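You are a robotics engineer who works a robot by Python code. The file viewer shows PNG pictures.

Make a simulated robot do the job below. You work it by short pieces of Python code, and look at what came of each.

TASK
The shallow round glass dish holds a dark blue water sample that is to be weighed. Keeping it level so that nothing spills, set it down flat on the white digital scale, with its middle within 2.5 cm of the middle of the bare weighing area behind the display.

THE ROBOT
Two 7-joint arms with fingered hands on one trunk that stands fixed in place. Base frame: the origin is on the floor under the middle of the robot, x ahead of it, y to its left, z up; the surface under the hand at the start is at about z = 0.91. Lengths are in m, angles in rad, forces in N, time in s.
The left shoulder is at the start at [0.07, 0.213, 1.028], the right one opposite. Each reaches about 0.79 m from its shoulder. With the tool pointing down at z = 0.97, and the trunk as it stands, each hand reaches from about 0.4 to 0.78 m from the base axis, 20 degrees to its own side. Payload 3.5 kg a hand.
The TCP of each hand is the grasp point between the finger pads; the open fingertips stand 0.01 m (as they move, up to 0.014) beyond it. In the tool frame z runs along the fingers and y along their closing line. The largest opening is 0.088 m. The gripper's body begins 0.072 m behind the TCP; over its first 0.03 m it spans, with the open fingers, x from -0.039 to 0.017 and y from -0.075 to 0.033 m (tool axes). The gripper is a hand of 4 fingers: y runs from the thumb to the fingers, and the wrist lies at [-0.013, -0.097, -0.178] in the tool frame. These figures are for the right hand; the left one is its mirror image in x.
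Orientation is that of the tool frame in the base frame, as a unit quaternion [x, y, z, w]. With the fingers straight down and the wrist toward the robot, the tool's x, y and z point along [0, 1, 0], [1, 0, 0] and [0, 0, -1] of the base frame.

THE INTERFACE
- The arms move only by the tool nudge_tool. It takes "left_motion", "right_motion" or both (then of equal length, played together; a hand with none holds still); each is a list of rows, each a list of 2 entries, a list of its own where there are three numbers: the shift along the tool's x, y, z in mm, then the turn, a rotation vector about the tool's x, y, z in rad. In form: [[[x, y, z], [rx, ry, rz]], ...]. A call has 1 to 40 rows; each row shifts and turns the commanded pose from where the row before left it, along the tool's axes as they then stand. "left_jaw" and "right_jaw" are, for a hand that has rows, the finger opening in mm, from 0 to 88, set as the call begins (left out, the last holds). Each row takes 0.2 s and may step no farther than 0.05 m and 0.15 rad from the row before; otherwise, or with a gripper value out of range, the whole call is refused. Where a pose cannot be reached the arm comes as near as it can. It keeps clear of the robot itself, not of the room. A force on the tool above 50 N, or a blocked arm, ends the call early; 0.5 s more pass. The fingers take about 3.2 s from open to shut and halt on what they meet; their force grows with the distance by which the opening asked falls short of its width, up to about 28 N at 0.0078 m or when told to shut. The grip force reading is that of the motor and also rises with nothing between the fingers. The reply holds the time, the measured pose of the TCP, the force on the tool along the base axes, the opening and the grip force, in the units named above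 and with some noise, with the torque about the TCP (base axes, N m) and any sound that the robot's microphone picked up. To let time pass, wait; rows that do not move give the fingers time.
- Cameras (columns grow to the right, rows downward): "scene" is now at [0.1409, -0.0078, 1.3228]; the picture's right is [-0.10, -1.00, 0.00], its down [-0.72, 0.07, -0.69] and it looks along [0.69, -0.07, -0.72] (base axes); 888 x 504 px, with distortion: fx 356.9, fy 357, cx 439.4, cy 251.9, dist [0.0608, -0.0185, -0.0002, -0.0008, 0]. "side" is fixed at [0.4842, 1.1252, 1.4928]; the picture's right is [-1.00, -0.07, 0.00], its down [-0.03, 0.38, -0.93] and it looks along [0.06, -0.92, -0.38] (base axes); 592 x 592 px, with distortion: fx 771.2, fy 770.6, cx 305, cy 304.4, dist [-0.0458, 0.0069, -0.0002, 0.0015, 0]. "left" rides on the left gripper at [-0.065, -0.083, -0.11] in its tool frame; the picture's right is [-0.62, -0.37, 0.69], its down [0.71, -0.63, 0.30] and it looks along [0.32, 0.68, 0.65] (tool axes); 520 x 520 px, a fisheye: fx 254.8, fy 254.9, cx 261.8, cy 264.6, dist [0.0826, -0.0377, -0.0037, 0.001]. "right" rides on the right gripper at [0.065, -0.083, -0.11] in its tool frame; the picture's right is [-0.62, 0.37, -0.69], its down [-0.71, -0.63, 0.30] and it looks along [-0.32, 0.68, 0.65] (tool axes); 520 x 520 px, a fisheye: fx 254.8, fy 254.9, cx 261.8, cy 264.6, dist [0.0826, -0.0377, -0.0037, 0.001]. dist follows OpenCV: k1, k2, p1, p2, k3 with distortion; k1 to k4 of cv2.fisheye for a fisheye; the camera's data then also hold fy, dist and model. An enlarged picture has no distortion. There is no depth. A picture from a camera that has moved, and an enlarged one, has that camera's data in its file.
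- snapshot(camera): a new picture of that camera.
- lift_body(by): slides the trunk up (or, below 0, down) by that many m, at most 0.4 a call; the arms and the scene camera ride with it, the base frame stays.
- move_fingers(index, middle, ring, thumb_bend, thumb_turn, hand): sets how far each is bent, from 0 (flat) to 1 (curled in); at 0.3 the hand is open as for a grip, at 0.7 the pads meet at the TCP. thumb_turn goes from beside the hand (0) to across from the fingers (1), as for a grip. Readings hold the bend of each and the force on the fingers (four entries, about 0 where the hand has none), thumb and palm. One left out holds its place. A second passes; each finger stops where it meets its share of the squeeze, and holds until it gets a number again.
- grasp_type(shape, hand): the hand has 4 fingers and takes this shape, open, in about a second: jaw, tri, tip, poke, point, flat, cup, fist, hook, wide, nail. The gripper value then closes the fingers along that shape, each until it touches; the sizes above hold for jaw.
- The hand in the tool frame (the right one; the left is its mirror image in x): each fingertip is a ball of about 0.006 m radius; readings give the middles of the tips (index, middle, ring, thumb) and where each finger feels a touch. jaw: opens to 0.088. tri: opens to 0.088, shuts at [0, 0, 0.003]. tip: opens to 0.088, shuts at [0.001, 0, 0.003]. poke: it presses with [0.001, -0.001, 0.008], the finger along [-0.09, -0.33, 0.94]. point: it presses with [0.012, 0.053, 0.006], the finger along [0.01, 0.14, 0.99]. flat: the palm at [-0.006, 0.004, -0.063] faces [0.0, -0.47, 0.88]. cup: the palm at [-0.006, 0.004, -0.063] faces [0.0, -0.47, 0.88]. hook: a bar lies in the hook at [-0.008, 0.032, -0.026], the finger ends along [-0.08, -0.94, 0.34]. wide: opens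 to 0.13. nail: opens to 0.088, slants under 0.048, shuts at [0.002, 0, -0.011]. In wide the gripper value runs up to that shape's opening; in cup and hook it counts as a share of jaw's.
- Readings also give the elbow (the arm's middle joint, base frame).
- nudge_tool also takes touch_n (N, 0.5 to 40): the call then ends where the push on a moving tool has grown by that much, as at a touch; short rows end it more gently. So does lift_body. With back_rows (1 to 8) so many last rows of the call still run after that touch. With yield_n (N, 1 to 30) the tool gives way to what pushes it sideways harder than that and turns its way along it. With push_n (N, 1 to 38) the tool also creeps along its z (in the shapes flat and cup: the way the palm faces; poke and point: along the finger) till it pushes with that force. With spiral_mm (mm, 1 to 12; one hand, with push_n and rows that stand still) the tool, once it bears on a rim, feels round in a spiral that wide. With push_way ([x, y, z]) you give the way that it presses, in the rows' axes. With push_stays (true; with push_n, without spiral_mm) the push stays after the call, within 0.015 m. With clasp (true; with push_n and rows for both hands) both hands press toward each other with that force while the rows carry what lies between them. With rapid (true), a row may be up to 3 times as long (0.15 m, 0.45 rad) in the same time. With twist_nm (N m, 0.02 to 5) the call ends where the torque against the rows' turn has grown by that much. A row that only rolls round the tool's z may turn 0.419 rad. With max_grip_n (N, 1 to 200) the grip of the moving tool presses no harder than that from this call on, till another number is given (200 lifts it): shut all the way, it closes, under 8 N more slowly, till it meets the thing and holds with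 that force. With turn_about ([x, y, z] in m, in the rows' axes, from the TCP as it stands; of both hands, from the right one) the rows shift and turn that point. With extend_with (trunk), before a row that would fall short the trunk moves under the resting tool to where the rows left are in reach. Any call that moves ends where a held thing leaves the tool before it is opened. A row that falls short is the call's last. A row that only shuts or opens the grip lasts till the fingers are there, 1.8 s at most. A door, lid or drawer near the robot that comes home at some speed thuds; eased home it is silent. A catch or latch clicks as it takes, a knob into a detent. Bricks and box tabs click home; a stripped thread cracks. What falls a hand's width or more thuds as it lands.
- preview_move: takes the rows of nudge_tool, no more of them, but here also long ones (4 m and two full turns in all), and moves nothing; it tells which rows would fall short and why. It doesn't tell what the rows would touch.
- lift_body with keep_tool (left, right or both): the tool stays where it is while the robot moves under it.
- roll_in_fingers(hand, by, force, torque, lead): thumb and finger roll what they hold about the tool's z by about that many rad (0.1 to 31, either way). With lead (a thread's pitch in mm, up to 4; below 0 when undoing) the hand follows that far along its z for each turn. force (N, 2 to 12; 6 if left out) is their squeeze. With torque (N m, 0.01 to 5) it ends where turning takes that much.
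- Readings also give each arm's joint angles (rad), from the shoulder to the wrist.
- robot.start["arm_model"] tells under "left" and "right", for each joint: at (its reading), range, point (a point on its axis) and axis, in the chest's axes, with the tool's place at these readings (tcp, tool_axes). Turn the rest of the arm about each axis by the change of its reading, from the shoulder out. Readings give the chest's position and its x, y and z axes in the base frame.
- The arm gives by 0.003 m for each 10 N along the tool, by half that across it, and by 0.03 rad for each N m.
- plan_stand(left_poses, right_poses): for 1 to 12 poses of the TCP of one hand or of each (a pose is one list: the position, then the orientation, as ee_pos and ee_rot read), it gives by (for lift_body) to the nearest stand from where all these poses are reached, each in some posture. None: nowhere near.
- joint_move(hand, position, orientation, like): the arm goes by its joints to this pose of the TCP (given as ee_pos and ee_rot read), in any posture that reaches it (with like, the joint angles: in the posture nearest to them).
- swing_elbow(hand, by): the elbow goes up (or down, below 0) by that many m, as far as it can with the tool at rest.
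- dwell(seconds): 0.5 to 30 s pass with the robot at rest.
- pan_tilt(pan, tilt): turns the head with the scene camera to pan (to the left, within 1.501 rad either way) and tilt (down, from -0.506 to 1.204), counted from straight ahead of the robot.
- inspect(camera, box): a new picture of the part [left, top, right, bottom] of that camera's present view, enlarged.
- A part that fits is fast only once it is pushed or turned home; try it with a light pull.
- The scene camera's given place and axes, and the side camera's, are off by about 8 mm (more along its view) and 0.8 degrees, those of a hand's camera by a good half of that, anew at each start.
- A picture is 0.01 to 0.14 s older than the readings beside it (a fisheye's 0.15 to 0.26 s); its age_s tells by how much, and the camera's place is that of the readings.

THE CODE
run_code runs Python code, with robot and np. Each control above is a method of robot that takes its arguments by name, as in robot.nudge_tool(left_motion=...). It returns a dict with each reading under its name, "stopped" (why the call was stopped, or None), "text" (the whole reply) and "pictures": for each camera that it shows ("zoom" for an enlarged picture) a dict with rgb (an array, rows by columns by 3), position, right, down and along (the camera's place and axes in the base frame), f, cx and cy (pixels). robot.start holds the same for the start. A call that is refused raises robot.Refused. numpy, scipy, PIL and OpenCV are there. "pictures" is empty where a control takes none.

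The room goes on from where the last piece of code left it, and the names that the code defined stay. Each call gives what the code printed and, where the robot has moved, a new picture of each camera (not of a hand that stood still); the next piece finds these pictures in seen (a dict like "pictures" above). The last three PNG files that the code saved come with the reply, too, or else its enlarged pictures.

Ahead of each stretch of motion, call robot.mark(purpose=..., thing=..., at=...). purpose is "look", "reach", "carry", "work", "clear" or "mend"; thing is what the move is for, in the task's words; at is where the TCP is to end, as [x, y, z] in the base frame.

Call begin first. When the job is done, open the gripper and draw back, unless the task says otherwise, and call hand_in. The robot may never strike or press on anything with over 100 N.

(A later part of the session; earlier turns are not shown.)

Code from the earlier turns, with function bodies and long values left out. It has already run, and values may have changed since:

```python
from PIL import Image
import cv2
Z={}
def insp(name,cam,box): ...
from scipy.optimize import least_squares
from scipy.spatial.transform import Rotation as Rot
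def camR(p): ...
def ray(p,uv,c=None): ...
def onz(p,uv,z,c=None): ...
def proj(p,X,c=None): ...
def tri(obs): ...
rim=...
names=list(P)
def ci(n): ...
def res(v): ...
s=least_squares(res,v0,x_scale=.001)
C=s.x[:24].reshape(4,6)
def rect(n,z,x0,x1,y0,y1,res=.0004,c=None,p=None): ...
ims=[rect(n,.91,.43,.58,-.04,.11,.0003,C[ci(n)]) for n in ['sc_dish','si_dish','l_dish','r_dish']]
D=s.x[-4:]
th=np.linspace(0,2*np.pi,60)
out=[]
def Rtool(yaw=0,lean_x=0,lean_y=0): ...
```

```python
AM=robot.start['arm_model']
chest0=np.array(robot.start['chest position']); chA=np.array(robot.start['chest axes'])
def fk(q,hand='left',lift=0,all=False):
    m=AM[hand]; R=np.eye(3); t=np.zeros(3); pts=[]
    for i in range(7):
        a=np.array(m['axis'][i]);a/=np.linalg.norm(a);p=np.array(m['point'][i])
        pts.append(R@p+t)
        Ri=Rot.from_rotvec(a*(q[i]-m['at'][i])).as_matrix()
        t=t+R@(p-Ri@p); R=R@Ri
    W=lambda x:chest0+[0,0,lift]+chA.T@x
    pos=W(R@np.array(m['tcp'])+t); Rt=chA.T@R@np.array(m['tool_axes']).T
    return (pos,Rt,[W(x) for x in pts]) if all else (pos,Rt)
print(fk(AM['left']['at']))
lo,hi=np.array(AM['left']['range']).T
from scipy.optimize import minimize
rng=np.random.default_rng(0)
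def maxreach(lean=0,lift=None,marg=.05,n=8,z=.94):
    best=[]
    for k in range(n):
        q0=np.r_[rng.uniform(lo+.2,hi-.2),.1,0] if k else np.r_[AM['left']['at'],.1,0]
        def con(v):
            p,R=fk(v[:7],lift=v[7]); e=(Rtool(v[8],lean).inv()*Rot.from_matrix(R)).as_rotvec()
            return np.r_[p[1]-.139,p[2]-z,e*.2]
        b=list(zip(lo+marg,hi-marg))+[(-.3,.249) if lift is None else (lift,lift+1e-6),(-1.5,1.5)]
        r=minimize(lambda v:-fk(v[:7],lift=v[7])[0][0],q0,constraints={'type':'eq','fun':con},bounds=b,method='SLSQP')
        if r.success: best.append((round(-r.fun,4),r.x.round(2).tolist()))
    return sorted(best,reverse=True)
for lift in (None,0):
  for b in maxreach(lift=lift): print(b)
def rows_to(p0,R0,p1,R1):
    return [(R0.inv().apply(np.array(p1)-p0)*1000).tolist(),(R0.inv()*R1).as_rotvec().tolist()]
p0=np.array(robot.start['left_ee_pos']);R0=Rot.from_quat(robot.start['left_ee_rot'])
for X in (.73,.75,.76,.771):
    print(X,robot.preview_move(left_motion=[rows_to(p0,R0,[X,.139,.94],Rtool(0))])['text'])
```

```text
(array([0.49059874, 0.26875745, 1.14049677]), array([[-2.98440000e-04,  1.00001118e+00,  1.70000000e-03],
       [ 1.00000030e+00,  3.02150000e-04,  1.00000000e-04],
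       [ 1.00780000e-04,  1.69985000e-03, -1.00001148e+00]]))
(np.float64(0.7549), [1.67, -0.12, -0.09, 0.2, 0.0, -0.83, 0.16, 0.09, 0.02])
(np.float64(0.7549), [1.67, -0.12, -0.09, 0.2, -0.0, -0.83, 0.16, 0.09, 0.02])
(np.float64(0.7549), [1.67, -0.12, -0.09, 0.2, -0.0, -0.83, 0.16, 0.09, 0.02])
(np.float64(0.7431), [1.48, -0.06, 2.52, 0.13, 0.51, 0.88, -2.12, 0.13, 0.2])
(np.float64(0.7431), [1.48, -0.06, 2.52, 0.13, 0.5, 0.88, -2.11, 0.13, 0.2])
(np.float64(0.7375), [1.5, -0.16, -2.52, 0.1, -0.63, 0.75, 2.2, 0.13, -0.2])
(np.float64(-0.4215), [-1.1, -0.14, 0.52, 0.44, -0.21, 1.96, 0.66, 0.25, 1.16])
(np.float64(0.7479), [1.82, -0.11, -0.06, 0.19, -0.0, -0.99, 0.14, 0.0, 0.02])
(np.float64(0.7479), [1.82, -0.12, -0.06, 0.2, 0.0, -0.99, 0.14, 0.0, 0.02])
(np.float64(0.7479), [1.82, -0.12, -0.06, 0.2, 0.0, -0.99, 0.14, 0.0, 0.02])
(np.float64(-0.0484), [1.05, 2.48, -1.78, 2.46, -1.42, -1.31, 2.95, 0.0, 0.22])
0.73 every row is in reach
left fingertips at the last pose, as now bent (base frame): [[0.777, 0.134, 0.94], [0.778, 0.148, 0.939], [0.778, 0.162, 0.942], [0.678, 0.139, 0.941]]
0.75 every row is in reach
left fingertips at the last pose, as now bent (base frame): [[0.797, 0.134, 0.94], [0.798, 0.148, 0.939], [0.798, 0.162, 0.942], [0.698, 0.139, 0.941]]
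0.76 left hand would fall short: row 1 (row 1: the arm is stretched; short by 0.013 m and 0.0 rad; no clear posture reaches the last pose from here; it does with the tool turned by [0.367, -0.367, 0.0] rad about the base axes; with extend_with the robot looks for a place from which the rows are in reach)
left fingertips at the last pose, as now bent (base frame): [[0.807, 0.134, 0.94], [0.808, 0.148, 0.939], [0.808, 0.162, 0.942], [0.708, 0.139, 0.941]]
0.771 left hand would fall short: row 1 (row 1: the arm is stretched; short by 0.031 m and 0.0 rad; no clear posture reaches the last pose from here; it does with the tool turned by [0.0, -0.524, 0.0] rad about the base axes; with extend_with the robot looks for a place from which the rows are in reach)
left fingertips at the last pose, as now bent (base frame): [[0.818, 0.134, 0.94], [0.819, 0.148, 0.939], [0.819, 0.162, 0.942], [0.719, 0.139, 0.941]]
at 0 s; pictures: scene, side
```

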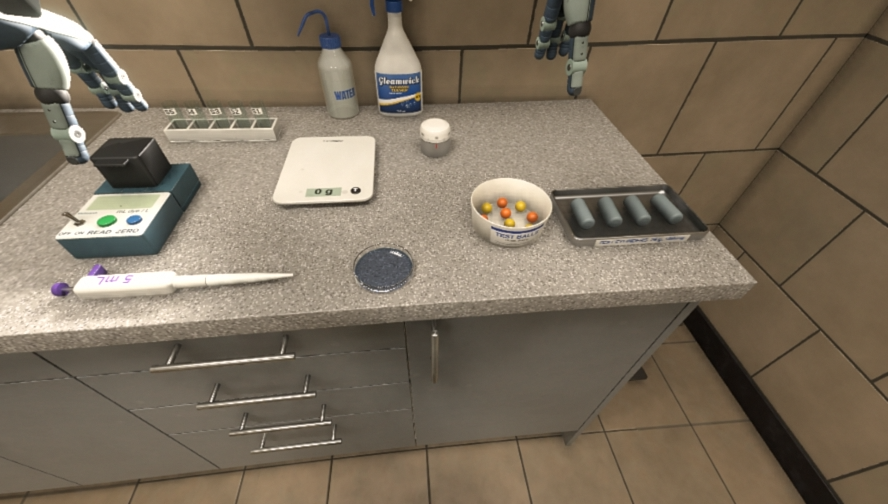

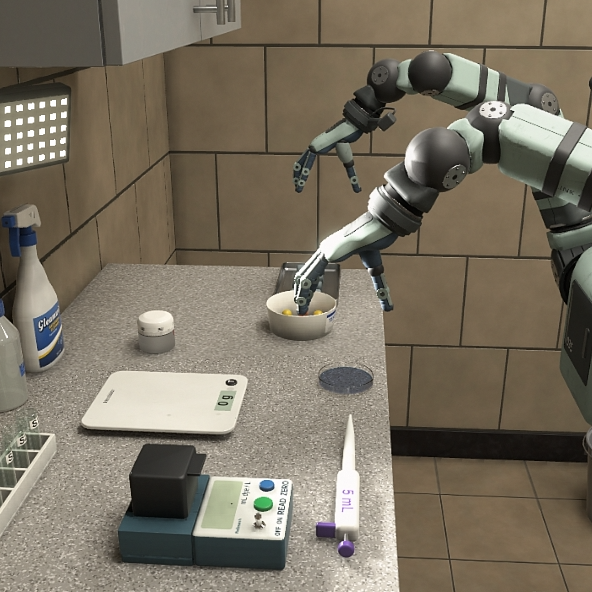

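```python
tips0=np.array(robot.start['left_fingertips'])
def Rg(yaw,th,ph): return Rtool(yaw,-th,-ph)
for th_,ph_ in ((.04,.21),(.06,.21),(.05,.24),(.06,.26)):
    R=Rg(0,th_,ph_); h=R.apply(tips0)[:,2]
    print('th,ph',th_,ph_,'tip heights',((h-h.min())*1000+6.7).round(1),'wrist',R.apply([.013,-.097,-.178]).round(3))
    for yaw in (.1,.25,.4,.55):
        R=Rg(yaw,th_,ph_); ok=None
        for X in (.76,.765,.77,.775,.78,.785):
            rows=[rows_to(p0,R0,[.494,.03,.92],R),rows_to(np.array([.494,.03,.92]),R,[.52,.04,.96],R),rows_to(np.array([.52,.04,.96]),R,[X,.135,.94],R)]
            t=robot.preview_move(left_motion=rows)['text']
            if t.startswith('every'): ok=X
            else: break
        print('  yaw',yaw,'max',ok,t[:100])
```

```text
th,ph 0.04 0.21 tip heights [11.3  6.9  6.9  6.7] wrist [-0.104  0.05   0.167]
  yaw 0.1 max 0.765 left hand would fall short: row 3 (row 3: the arm is stretched; short by 0.007 m and 0.0 rad; the la
  yaw 0.25 max 0.765 left hand would fall short: row 3 (row 3: the arm is stretched; short by 0.006 m and 0.0 rad; the la
  yaw 0.4 max 0.765 left hand would fall short: row 3 (row 3: the arm is stretched; short by 0.006 m and 0.0 rad; the la
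  yaw 0.55 max 0.765 left hand would fall short: row 3 (row 3: the arm is stretched; short by 0.007 m and 0.0 rad; the la
th,ph 0.06 0.21 tip heights [13.3  8.9  8.9  6.7] wrist [-0.107  0.05   0.165]
  yaw 0.1 max 0.765 left hand would fall short: row 3 (row 3: the arm is stretched; short by 0.004 m and 0.0 rad; anothe
  yaw 0.25 max 0.77 left hand would fall short: row 3 (row 3: the arm is stretched; short by 0.006 m and 0.0 rad; the la
  yaw 0.4 max 0.77 left hand would fall short: row 3 (row 3: the arm is stretched; short by 0.007 m and 0.0 rad; the la
  yaw 0.55 max 0.765 left hand would fall short: row 3 (row 3: the arm is stretched; short by 0.006 m and 0.0 rad; anothe
th,ph 0.05 0.24 tip heights [12.4  7.6  7.2  6.7] wrist [-0.105  0.055  0.165]
  yaw 0.1 max 0.765 left hand would fall short: row 3 (row 3: the arm is stretched; short by 0.006 m and 0.0 rad; the la
  yaw 0.25 max 0.77 left hand would fall short: row 3 (row 3: the arm is stretched; short by 0.006 m and 0.0 rad; the la
  yaw 0.4 max 0.77 left hand would fall short: row 3 (row 3: the arm is stretched; short by 0.006 m and 0.0 rad; the la
  yaw 0.55 max 0.77 left hand would fall short: row 3 (row 3: the arm is stretched; short by 0.007 m and 0.0 rad; the la
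th,ph 0.06 0.26 tip heights [13.5  8.5  7.7  6.7] wrist [-0.107  0.058  0.163]
  yaw 0.1 max 0.77 left hand would fall short: row 3 (row 3: the arm is stretched; short by 0.007 m and 0.0 rad; the la
  yaw 0.25 max 0.775 left hand would fall short: row 3 (row 3: the arm is stretched; short by 0.008 m and 0.0 rad; the la
  yaw 0.4 max 0.775 left hand would fall short: row 3 (row 3: the arm is stretched; short by 0.008 m and 0.0 rad; the la
  yaw 0.55 max 0.775 left hand would fall short: row 3 (row 3: the arm is stretched; short by 0.009 m and 0.0 rad; the la
at 0 s; pictures: scene, side
```

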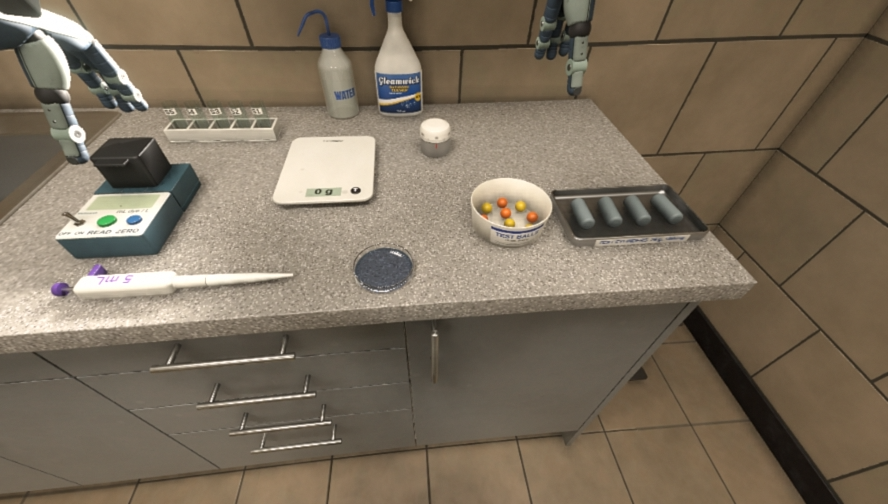

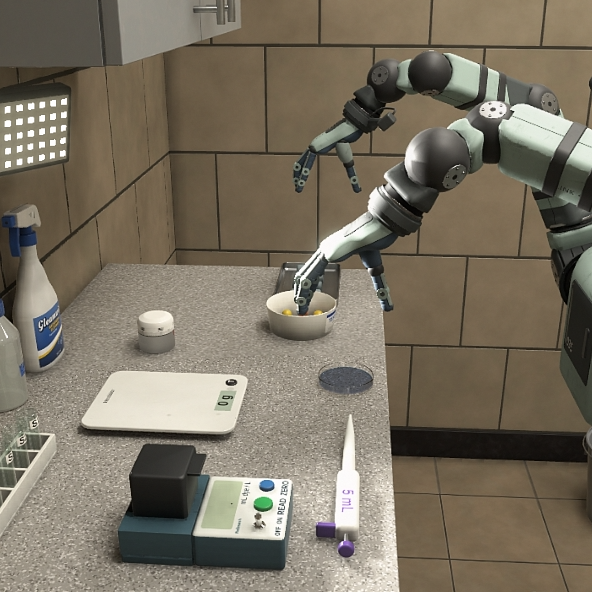

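```python
from scipy.spatial.transform import Slerp
last=robot.start
cmdR=Rtool(0)
def show(r):
    global last; last=r
    print('stopped',r['stopped'])
    for k in r:
        if k.startswith('left_') or k in('t','chest position','sound'): print(k,r[k])
def mkrows(ps,Rs):
    return [rows_to(np.array(ps[i]),Rs[i],ps[i+1],Rs[i+1]) for i in range(len(ps)-1)]
def ease(n):
    u=np.linspace(0,1,n+1); return u*u*(3-2*u)
def bez(cp,u):
    from math import comb
    n=len(cp)-1
    return sum(comb(n,i)*np.outer(u**i*(1-u)**(n-i),cp[i]) for i in range(n+1))
RG=Rg(.3,.05,.24)
dish=np.array([.4939,.0341]); 
off=RG.apply((tips0[1]+tips0[3])/2); print(off)
pre=np.r_[dish-off[:2],.955]
u=ease(14)
ps=bez([p0,np.r_[pre[0],pre[1]+.03,1.07],pre],u)
sl=Slerp([0,1],Rot.concatenate([cmdR,RG])); Rs=[sl(x) for x in u]
rows=mkrows(ps,Rs)
t=robot.preview_move(left_motion=rows)['text'];print(t)
if t.startswith('every'):
    robot.mark(purpose='reach',thing='shallow round glass dish',at=pre.tolist())
    r=robot.grasp_type(shape='wide',hand='left'); print(r['left_fingertips'],r['left_opening'],r['left_bend'])
    r=robot.nudge_tool(left_motion=rows,left_jaw=106); cmdR=RG; show(r)
```

```text
[-0.00098037  0.00373823 -0.00335999]
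every row is in reach
left fingertips at the last pose, as now bent (base frame): [[0.541, 0.04, 0.959], [0.539, 0.053, 0.955], [0.534, 0.067, 0.954], [0.446, 0.015, 0.954]]
[[-0.0052, 0.07, -0.0109], [0.0092, 0.0681, -0.0096], [0.0234, 0.0699, -0.0123], [0.0008, -0.0712, -0.0131]] 0.1277 [0.13, 0.17, 0.14, 0.0, 1.0]
stopped None
t 4.7
left_ee_pos [0.4948, 0.0304, 0.9568]
left_ee_rot [0.592, 0.797, -0.049, 0.112]
left_ft_force [-0.3, 0.2, 0.7]
left_ft_torque [0.02, -0.02, 0.01]
left_opening 0.1075
left_grip_force 0.0
left_shape wide
left_bend [0.25, 0.24, 0.23, 0.0, 1.0]
left_finger forces [0.0, 0.0, 0.0, 0.1, 0.0, 0.1]
left_fingertips [[-0.0052, 0.0584, -0.003], [0.0091, 0.0593, -0.0016], [0.0229, 0.059, -0.0045], [0.0001, -0.0588, -0.0038]]
left_joint angles [2.536, 0.187, 1.031, 1.988, 1.04, -0.017, 0.545]
left_elbow [0.2509, 0.2415, 1.2572]
chest position [0.0031, 0.0006, 1.0271]
at 5 s; pictures: scene, left, side
```

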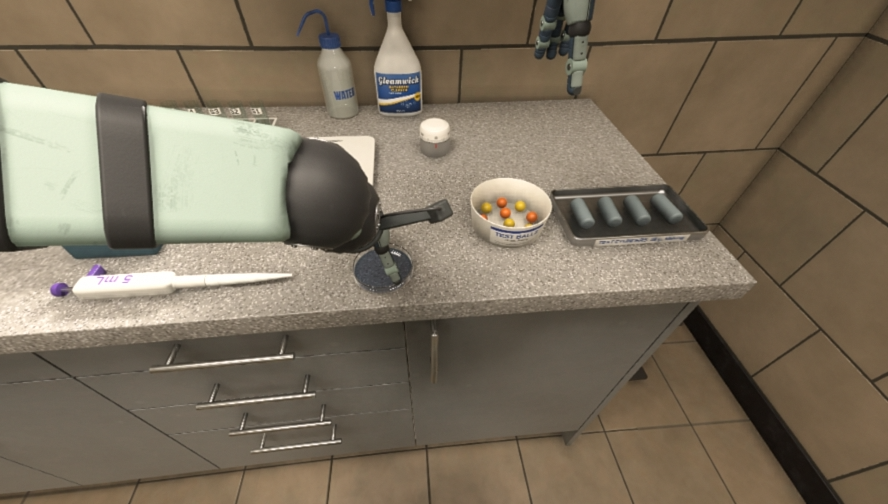

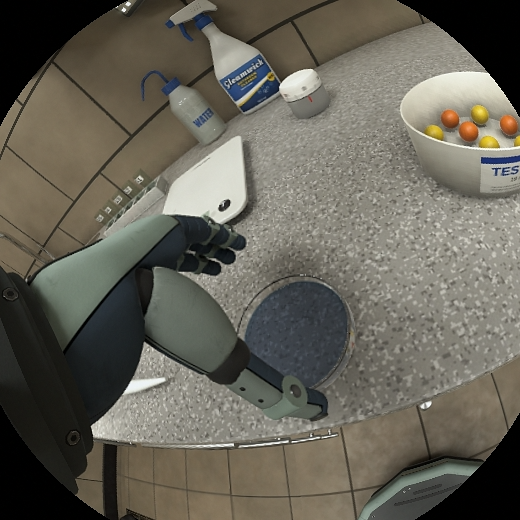

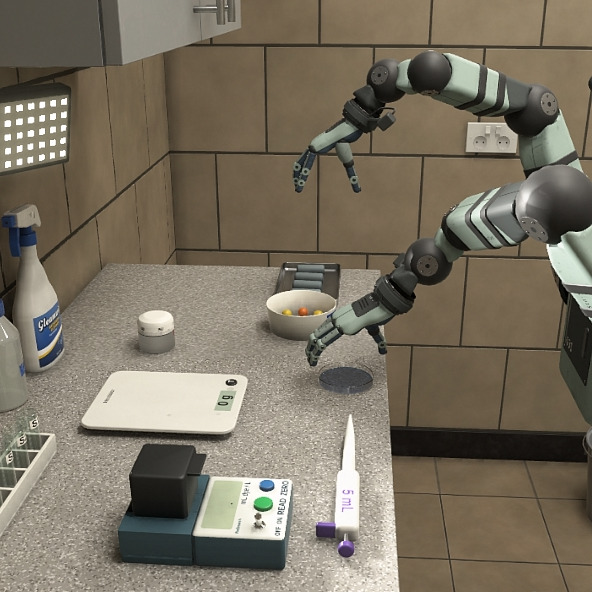

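```python
pre_r=last
insp('r_pre','right',[0,213,80,293])
insp('si_pre','side',[296,305,396,405])
insp('sc_pre','scene',[339,225,429,315])
insp('l_pre','left',[170,215,390,435])
def tipsW(r,h='left'):
    return np.array(r[h+'_ee_pos'])+Rot.from_quat(r[h+'_ee_rot']).apply(np.array(r[h+'_fingertips']))
print(tipsW(last))
def overlay(n,r,C,D,k=2):
    im=cv2.resize(Z[n]['rgb'],None,fx=k,fy=k,interpolation=cv2.INTER_CUBIC);c=C[ci(n)]
    def dots(X,col):
        for u,v in proj(Z[n],X,c):
            if abs(u)<5000 and abs(v)<5000: cv2.circle(im,(int(round((u+.5)*k-.5)),int(round((v+.5)*k-.5))),1,col,-1)
    dots(np.c_[D[0]+D[3]*np.cos(th),D[1]+D[3]*np.sin(th),np.full(60,D[2])],(255,0,0))
    for X in tipsW(r):
        d=X-Z[n]['position'];d/=np.linalg.norm(d);a=np.cross(d,[0,0,1]);a/=np.linalg.norm(a);b=np.cross(d,a)
        dots(np.vstack([X,X+.006*(np.outer(np.cos(th[::4]),a)+np.outer(np.sin(th[::4]),b))]),(255,255,0))
    Image.fromarray(im).save('ov_'+n+'.png')
for n in ('si_pre','sc_pre','l_pre'): overlay(n,last,C,D)
```

```text
r_pre {'position': array([ 0.4515, -0.1095,  1.2835]), 'right': array([ 0.3703, -0.6193,  0.6924]), 'down': array([-0.6316, -0.7144, -0.3012]), 'along': array([ 0.6812, -0.3258, -0.6556]), 'f': 727.8, 'cx': 1123.9, 'cy': 310.5, 'age_s': 0.241} (520, 520, 3)
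si_pre {'position': array([0.4842, 1.1252, 1.4928]), 'right': array([-0.9977, -0.0683,  0.    ]), 'down': array([-0.0257,  0.3759, -0.9263]), 'along': array([ 0.0633, -0.9241, -0.3768]), 'f': 4554.4, 'cx': 53.6, 'cy': -3.6, 'age_s': 0.074} (592, 592, 3)
sc_pre {'position': array([ 0.1412, -0.0089,  1.3226]), 'right': array([-9.590e-02, -9.954e-01, -1.000e-04]), 'down': array([-0.7175,  0.0692, -0.6931]), 'along': array([ 0.6899, -0.0664, -0.7209]), 'f': 2004.5, 'cx': 753.5, 'cy': 151.0, 'age_s': 0.088} (505, 888, 3)
l_pre {'position': array([ 0.4197, -0.0326,  1.0748]), 'right': array([-0.0983, -0.833 , -0.5445]), 'down': array([-0.7621,  0.4149, -0.4971]), 'along': array([ 0.64  ,  0.3661, -0.6756]), 'f': 492.1, 'cx': 210.9, 'cy': 106.5, 'age_s': 0.209} (520, 520, 3)
[[0.55158135 0.04339568 0.96412061]
 [0.54868421 0.05669507 0.95943096]
 [0.54426156 0.07008027 0.9589657 ]
 [0.43821767 0.01396472 0.95726011]]
at 5 s; pictures: ov_si_pre.png, ov_sc_pre.png, ov_l_pre.png
```

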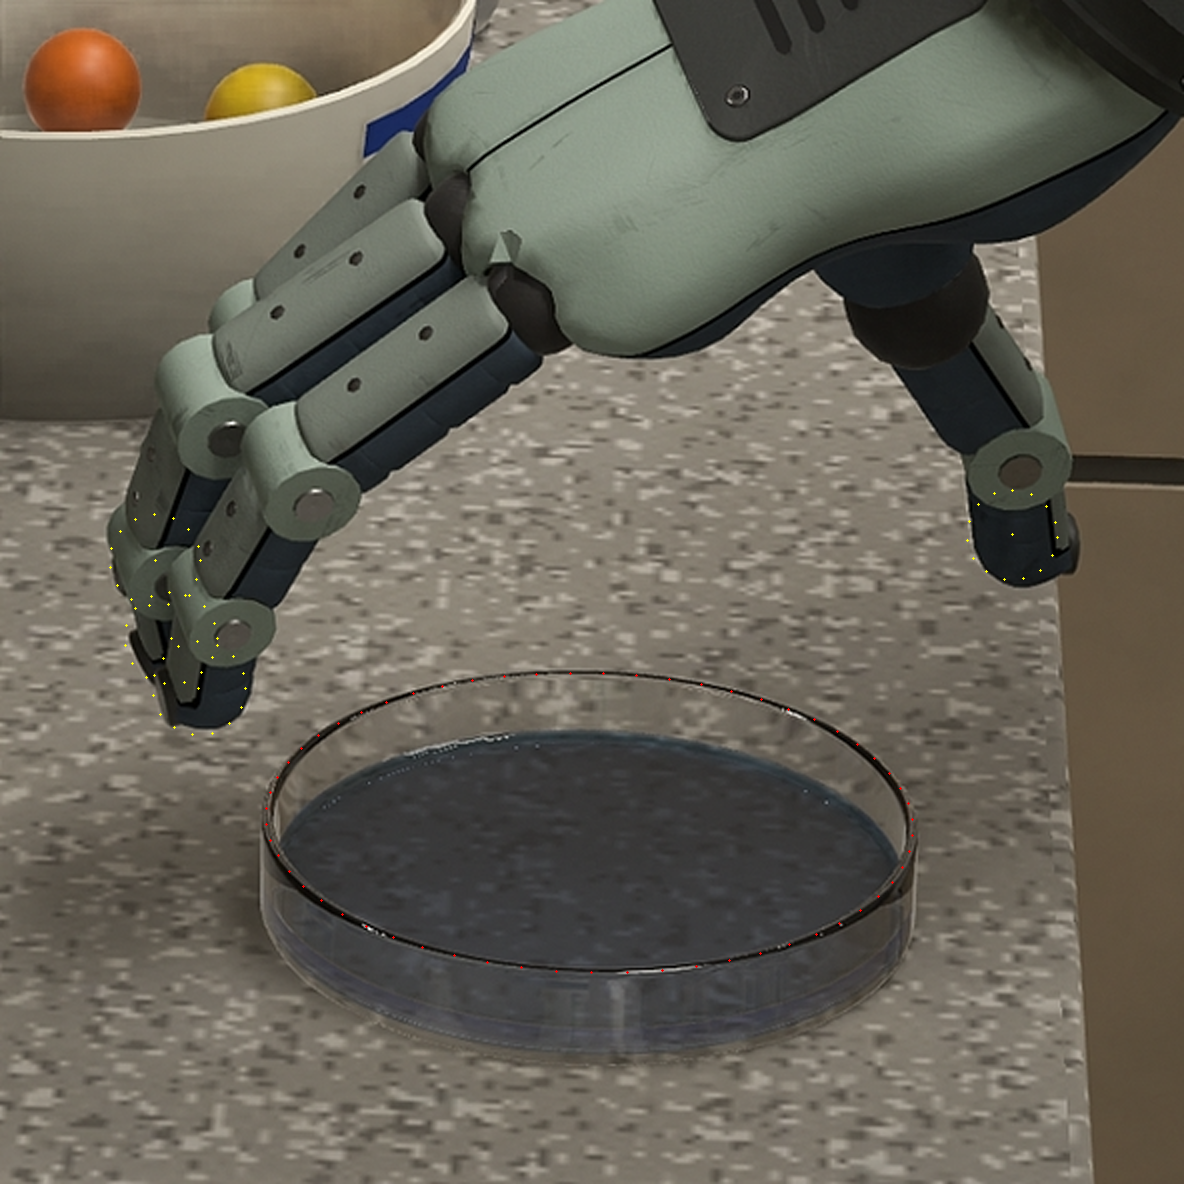

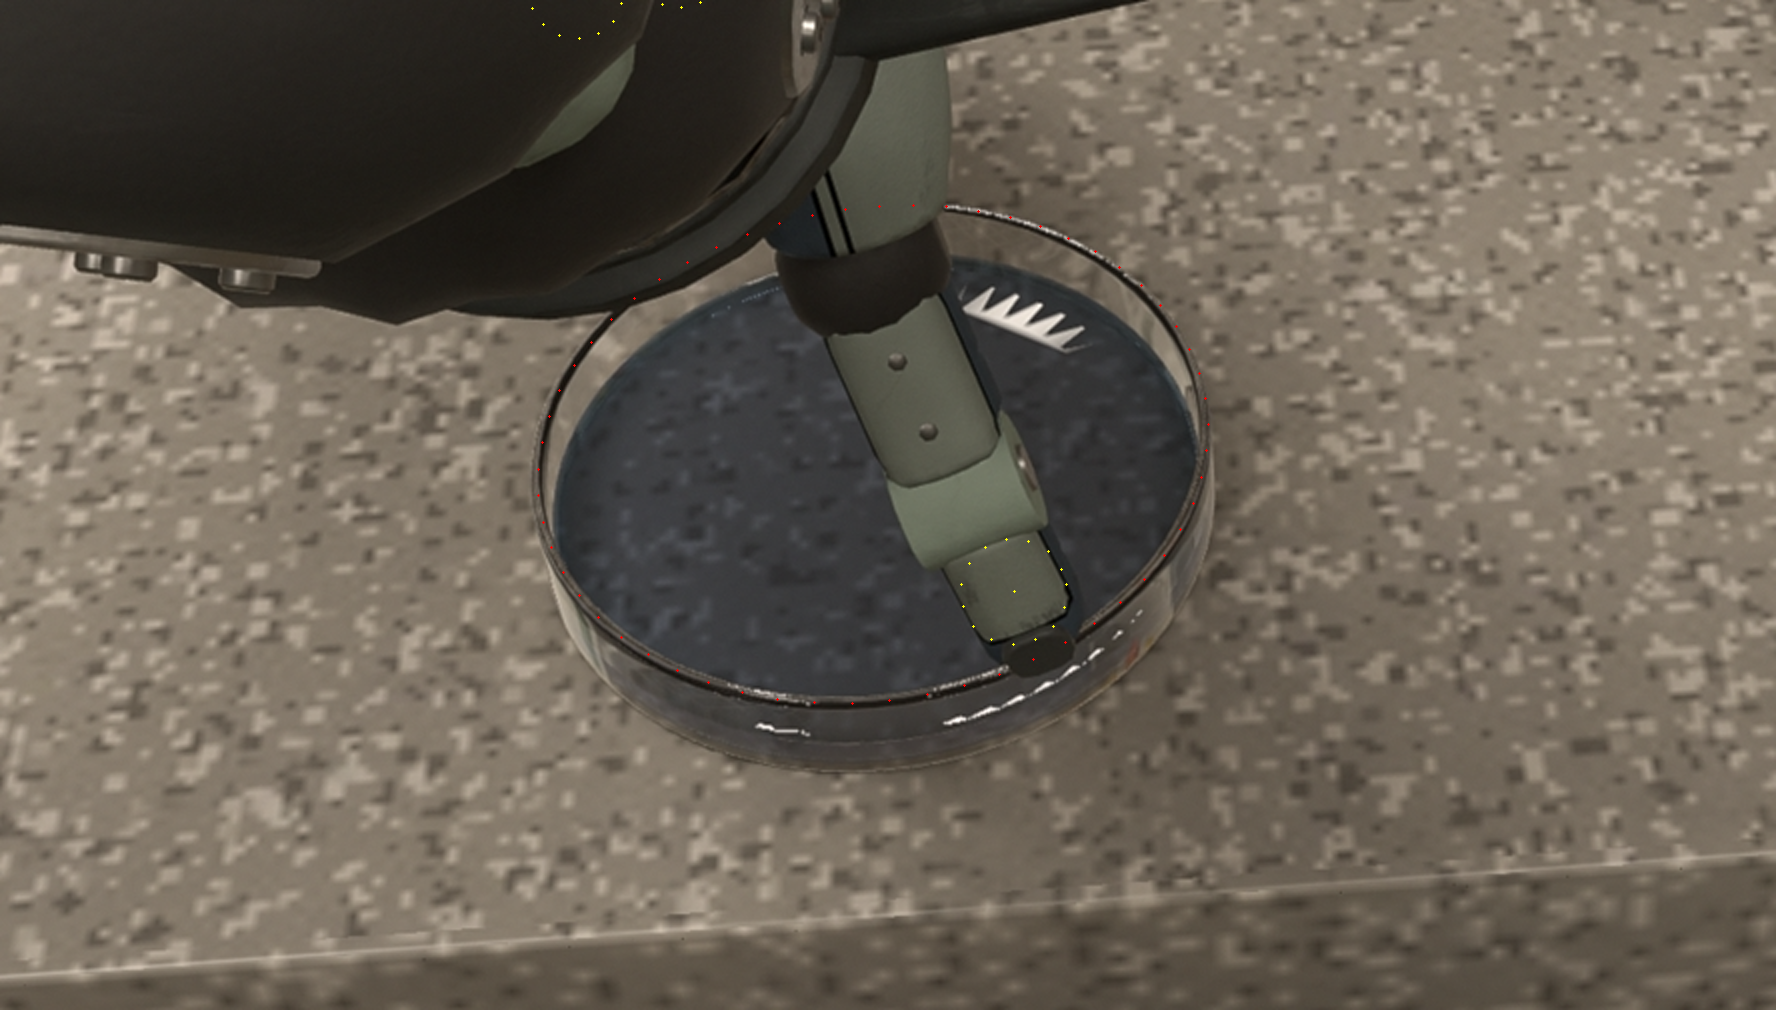

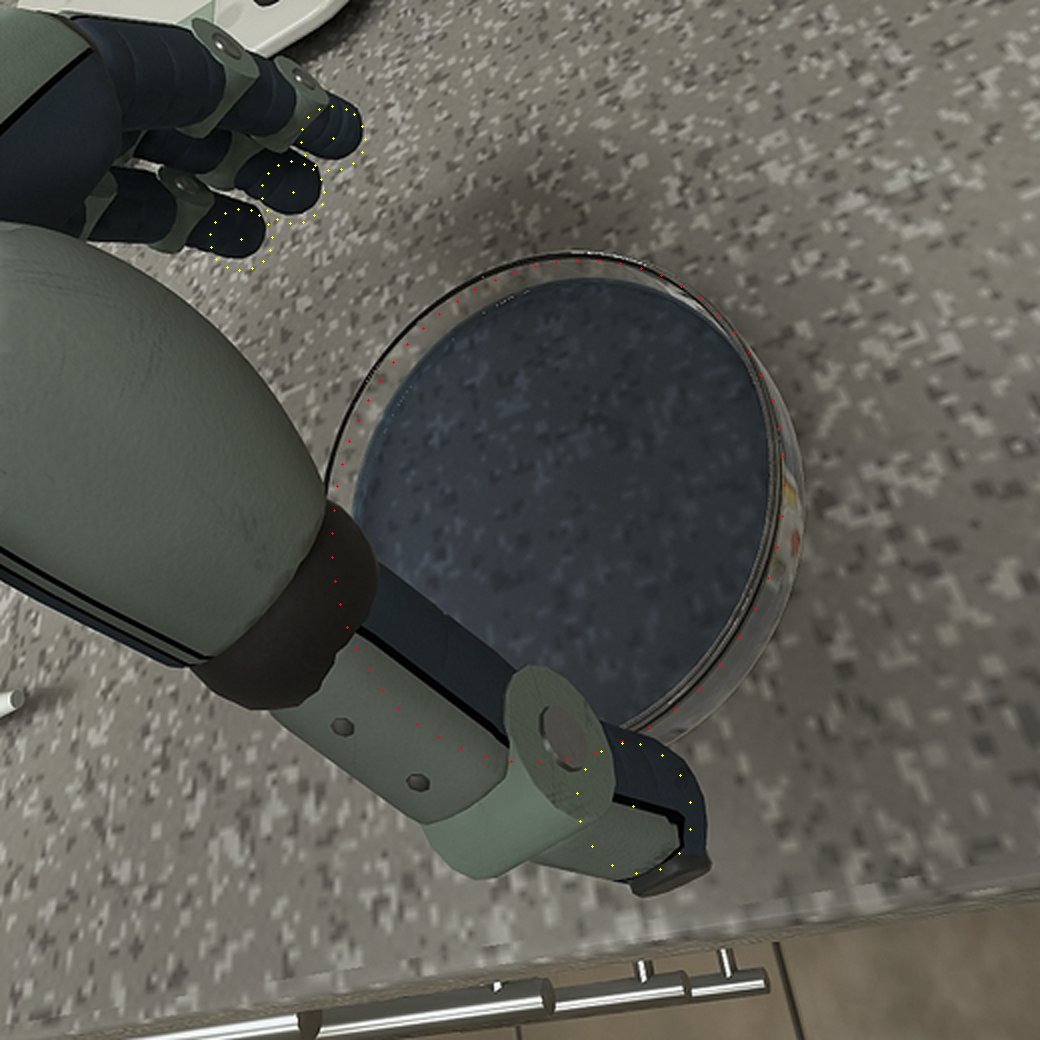

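```python
def hp(im):
    g=cv2.cvtColor(im,cv2.COLOR_RGB2GRAY).astype(np.float32)
    return cv2.GaussianBlur(g,(0,0),1.5)-cv2.GaussianBlur(g,(0,0),10)
def matches(views,box,z,C,excl,step=45,w=25,sr=18,thr=.6):
    res_=.0004; x0,x1,y0,y1=box
    raw={n:rect(n,z,*box,res_,C[ci(n)]) for n in views}; I={n:hp(raw[n]) for n in views}
    ref=views[0];out=[]
    H,W=I[ref].shape
    for i in range(w+sr,H-w-sr,step):
        for j in range(w+sr,W-w-sr,step):
            X=np.array([x1-i*res_,y1-j*res_,z])
            if excl(X) or raw[ref][i-w:i+w+1,j-w:j+w+1].sum(2).min()==0: continue
            o={ref:proj(Z[ref],X,C[ci(ref)])[0]}
            for n in views[1:]:
                if raw[n][i-w:i+w+1,j-w:j+w+1].sum(2).min()==0: continue
                m=cv2.matchTemplate(I[n][i-w-sr:i+w+sr+1,j-w-sr:j+w+sr+1],I[ref][i-w:i+w+1,j-w:j+w+1],cv2.TM_CCOEFF_NORMED)
                a,b=np.unravel_index(m.argmax(),m.shape)
                if m.max()<thr or min(a,b)==0 or max(a,b)==2*sr: continue
                da=.5*(m[a-1,b]-m[a+1,b])/(m[a-1,b]-2*m[a,b]+m[a+1,b]);db=.5*(m[a,b-1]-m[a,b+1])/(m[a,b-1]-2*m[a,b]+m[a,b+1])
                o[n]=proj(Z[n],X-np.array([a+da-sr,b+db-sr,0])*res_,C[ci(n)])[0]
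            if len(o)>1: out.append(o)
    return out
M=matches(['sc_dish','l_pre','l_dish','r_dish','si_dish'],(.42,.63,-.09,.17),.91,C,lambda X:np.linalg.norm(X[:2]-dish)<.062 or X[0]<.44)
M+=matches(['sc_scale','l_scale','si_scale','r_scale'],(.55,.95,-.08,.36),.91,C,lambda X:(.625<X[0]<.91 and .0<X[1]<.245),step=70)
from collections import Counter
print(len(M),Counter(n for o in M for n in o))
rim['l_pre']=[(u/2-.25,v/2-.25) for u,v in [(580,252),(480,278),(400,342),(345,425),(327,485),(680,284),(745,355),(777,470),(760,575),(715,655),(650,716)]]
T0=tipsW(robot.start);T0r=tipsW(robot.start,'right');T1=tipsW(pre_r)
known=[('si_lh',(486,440),T0[3]),('si_lh',(102,457),T0[2]),('si_rh',(454,468),T0r[3]),('si_rh',(115,471),T0r[0]),
('sc_lh',(301,428),T0[3]),('sc_lh',(488,267),T0[0]),('sc_lh',(446,270),T0[1]),('sc_lh',(396,261),T0[2]),
('si_pre',(511,268),T1[3]),('si_pre',(103.5,343),T1[2]),('sc_pre',(511,301),T1[3]),
('l_pre',(166,65),T1[0]),('l_pre',(146,92.5),T1[1]),('l_pre',(119,115),T1[2]),('l_pre',(321,402),T1[3])]
def res2(v):
    r=list(res(v[:-1])); C=v[:24].reshape(4,6); zt=v[-1]
    for n,uv,X in known:
        o,d=ray(Z[n],uv,C[ci(n)]); r+=list(np.cross(d,X-o)/.0007)
    for o in M:
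        Q=np.array([onz(Z[n],uv,zt,C[ci(n)])[:2] for n,uv in o.items()]); r+=list((Q-Q.mean(0)).ravel()/.0012)
    return np.array(r)
s2=least_squares(res2,np.r_[s.x,.91],x_scale=.001,loss='soft_l1')
C=s2.x[:24].reshape(4,6);D=s2.x[-5:-1];zt=s2.x[-1]
print(C.round(4));print(dict(zip(names,s2.x[24:-5].reshape(-1,3).round(4).tolist())));print('dish',D.round(4),'table',zt,s2.cost)
print(np.sqrt(np.diag(np.linalg.inv(s2.jac.T@s2.jac)))[-8:])
for n,uv,X in known:
    o,d=ray(Z[n],uv,C[ci(n)]); print(n,np.linalg.norm(np.cross(d,X-o)).round(4),end='; ')
overlay('l_pre',last,C,D)
```

```text
115 Counter({'sc_scale': 62, 'r_scale': 57, 'sc_dish': 53, 'si_dish': 36, 'l_scale': 31, 'l_dish': 27, 'si_scale': 27, 'r_dish': 25, 'l_pre': 24})
[[-0.0019  0.007   0.0062 -0.0015  0.0118 -0.0093]
 [-0.0016  0.0029  0.0029 -0.0032  0.0014 -0.0012]
 [ 0.0004  0.0022  0.0042  0.0021  0.0026 -0.0046]
 [ 0.0002 -0.003  -0.0072 -0.0004  0.0015  0.0038]]
{'BL': [0.6807, 0.1695, 0.9283], 'BR': [0.6801, 0.1102, 0.9282], 'FR': [0.6566, 0.11, 0.9284], 'FL': [0.6565, 0.1694, 0.9283], 'T': [0.6685, 0.0848, 0.9303], 'spot': [0.7421, 0.1873, 0.9283], 'H': [0.8436, 0.1599, 0.9283], 'r': [0.8443, 0.1192, 0.9283]}
dish [0.4937 0.0353 0.9239 0.0431] table 0.9100992112804552 42.52172810961926
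[0.0010511  0.0007027  0.00050358 0.00041565 0.00040103 0.00040881
 0.00012    0.0004147 ]
si_lh 0.0012; si_lh 0.0012; si_rh 0.0018; si_rh 0.0023; sc_lh 0.0015; sc_lh 0.0003; sc_lh 0.0005; sc_lh 0.0013; si_pre 0.0014; si_pre 0.001; sc_pre 0.0011; l_pre 0.0005; l_pre 0.0005; l_pre 0.0001; l_pre 0.001;
at 5 s; pictures: ov_l_pre.png
```

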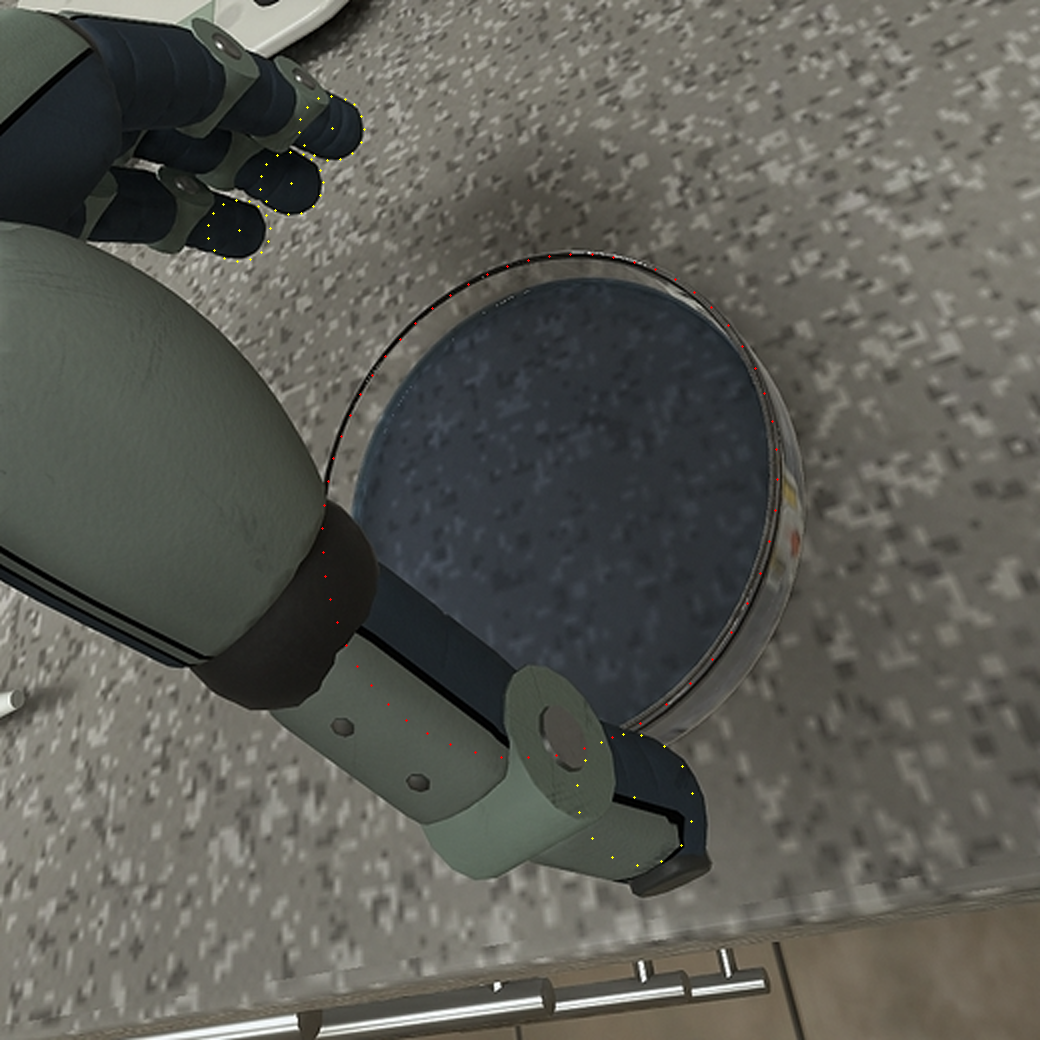

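```python
def line(d,n,R=None):
    R=R or cmdR
    u=ease(n); return [[(R.inv().apply(np.array(d)*(u[i+1]-u[i]))*1000).tolist(),[0,0,0]] for i in range(n)]
g=np.array([.4940,.0313,.9215])
robot.mark(purpose='reach',thing='shallow round glass dish',at=g.tolist())
r=robot.nudge_tool(left_motion=line(g-np.array(last['left_ee_pos']),8),left_jaw=96,touch_n=4);show(r)
print(tipsW(r), (cmdR.inv()*Rot.from_quat(r['left_ee_rot'])).as_rotvec())
def insp(name,cam,box):
    p=robot.inspect(camera=cam,box=box)['pictures']['zoom']; Z[name]=p
    Image.fromarray(p['rgb']).save(name+'.png'); return p
insp('si_g','side',[296,320,396,420]);insp('l_g','left',[170,215,390,435])
for n in ('si_g','l_g'): overlay(n,last,C,D)
```

```text
stopped None
t 6.7
left_ee_pos [0.4932, 0.0314, 0.9229]
left_ee_rot [0.591, 0.797, -0.051, 0.111]
left_ft_force [0.5, 0.4, 0.5]
left_ft_torque [-0.02, -0.01, -0.04]
left_opening 0.0954
left_grip_force 0.0
left_shape wide
left_bend [0.28, 0.28, 0.27, 0.19, 0.98]
left_finger forces [0.0, 0.1, 0.1, 0.0, 0.1, 0.0]
left_fingertips [[-0.005, 0.0537, -0.0004], [0.0089, 0.0537, 0.001], [0.0235, 0.0539, -0.0021], [-0.0004, -0.0535, -0.0006]]
left_joint angles [2.473, 0.164, 0.997, 2.032, 1.016, 0.079, 0.597]
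left_elbow [0.2628, 0.2379, 1.2493]
chest position [0.0033, 0.0006, 1.0271]
[[0.54576158 0.04271429 0.92715647]
 [0.54208344 0.05536141 0.92249903]
 [0.53787738 0.06967638 0.92205106]
 [0.44220489 0.01532859 0.92090538]] [-1.26157773e-04  8.71541939e-05 -6.91698156e-04]
at 7 s; pictures: scene, left, side, l_g.png, ov_si_g.png, ov_l_g.png
```

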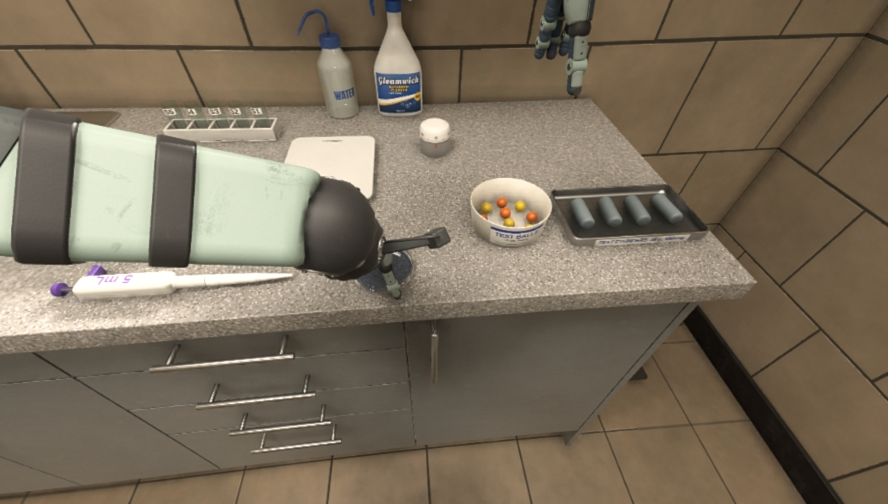

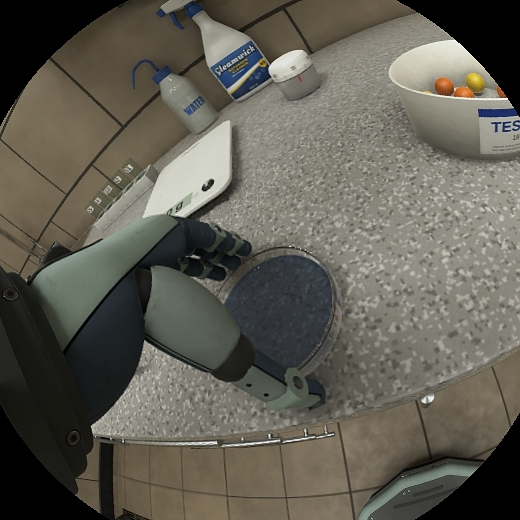

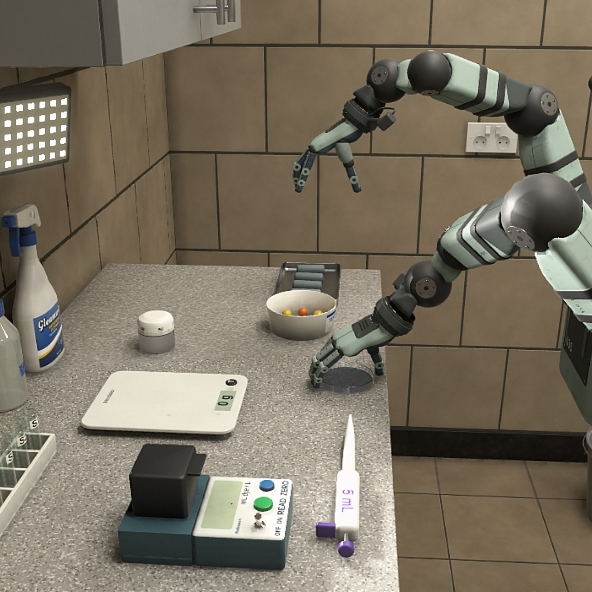

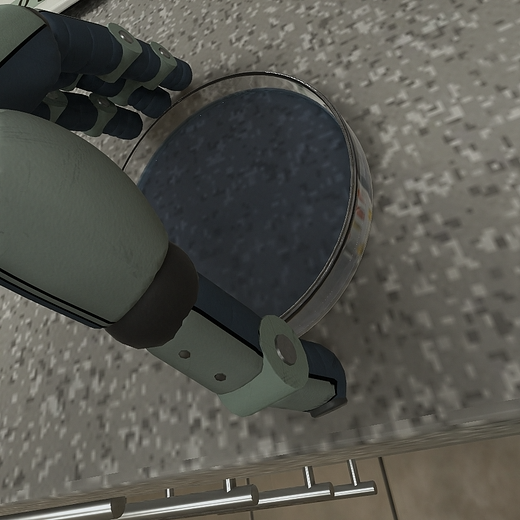

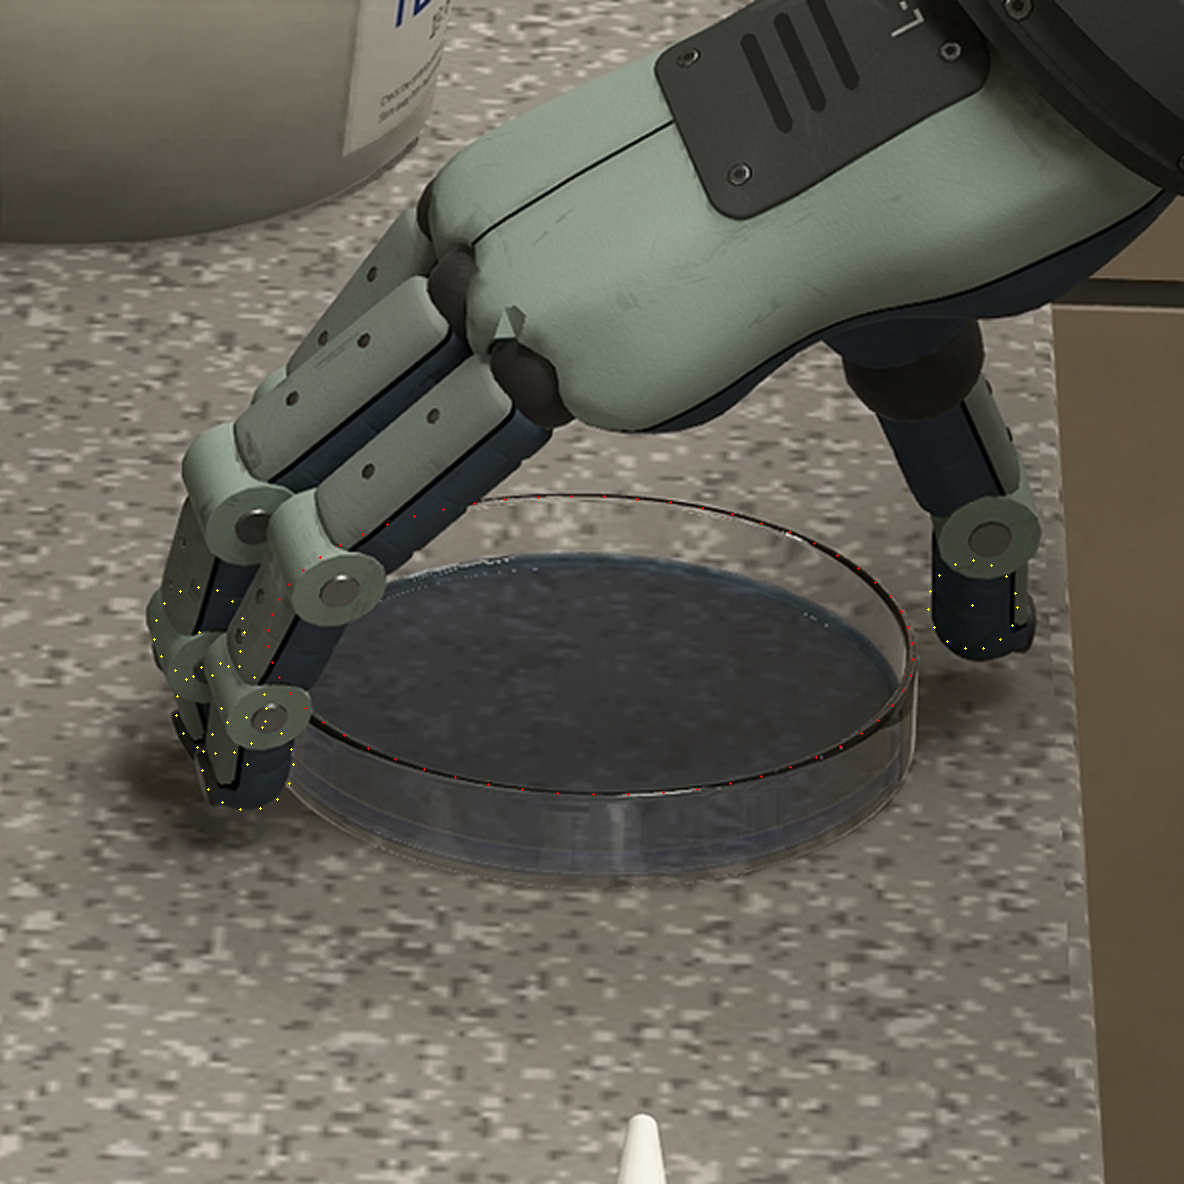

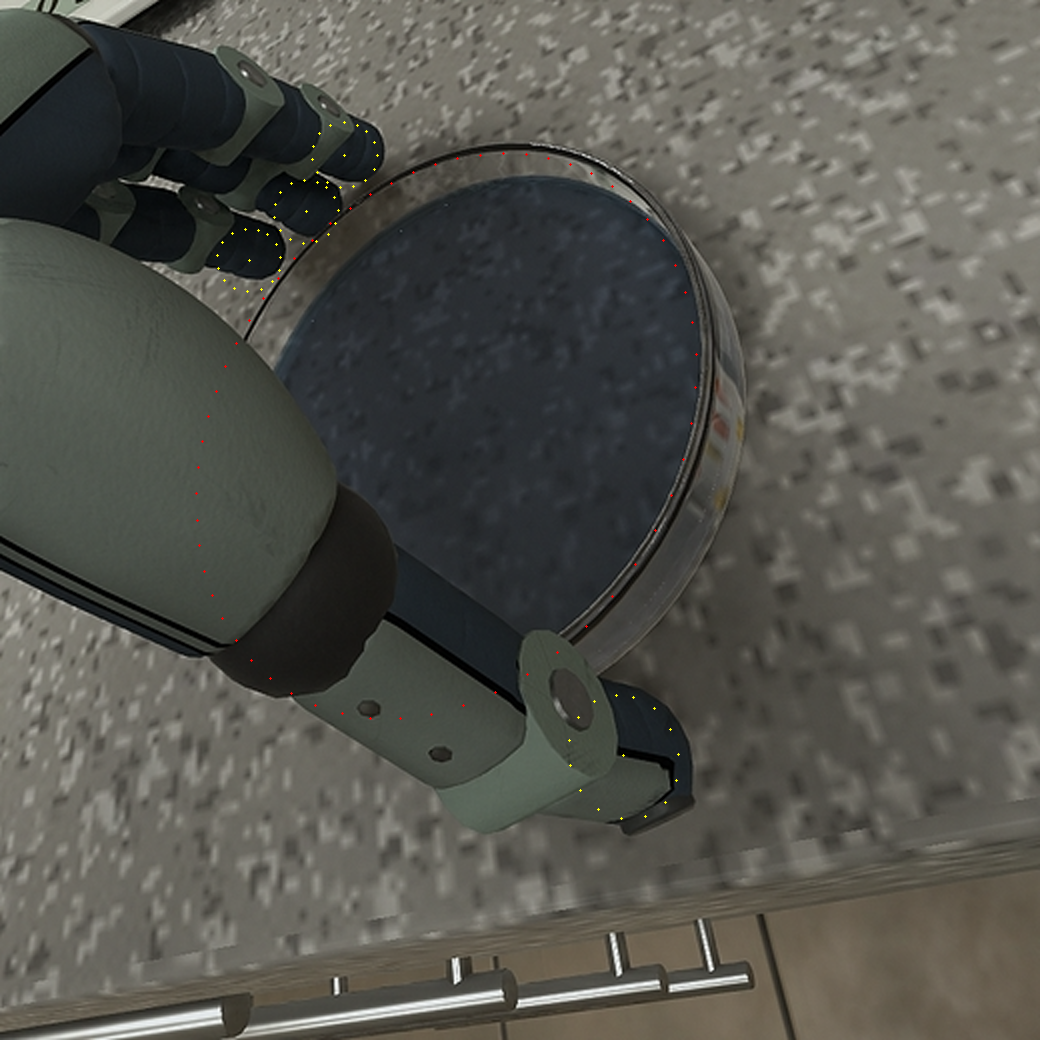

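```python
def avg(n=8):
    rs=[robot.snapshot(camera='left') for _ in range(n)]
    if 'left_ee_pos' not in rs[0]:
        print(rs[0].keys()); print(np.array([r['pictures']['left']['position'] for r in rs])); return None
    o={k:np.mean([r[k] for r in rs],0) for k in ('left_ee_pos','left_ee_rot','left_fingertips','left_ft_force','left_finger forces','left_opening')}
    print(np.std([r['left_ee_pos'] for r in rs],0)); return o
a=avg()
if a: print(a,tipsW(a))
```

```text
dict_keys(['stopped', 'text', 'taken', 'pictures'])
[[ 0.4193 -0.0323  1.0406]
 [ 0.4193 -0.0323  1.0406]
 [ 0.4193 -0.0323  1.0406]
 [ 0.4193 -0.0323  1.0406]
 [ 0.4193 -0.0323  1.0406]
 [ 0.4193 -0.0323  1.0406]
 [ 0.4193 -0.0323  1.0406]
 [ 0.4193 -0.0323  1.0406]]
at 7 s; pictures: none, as the robot has not moved
```

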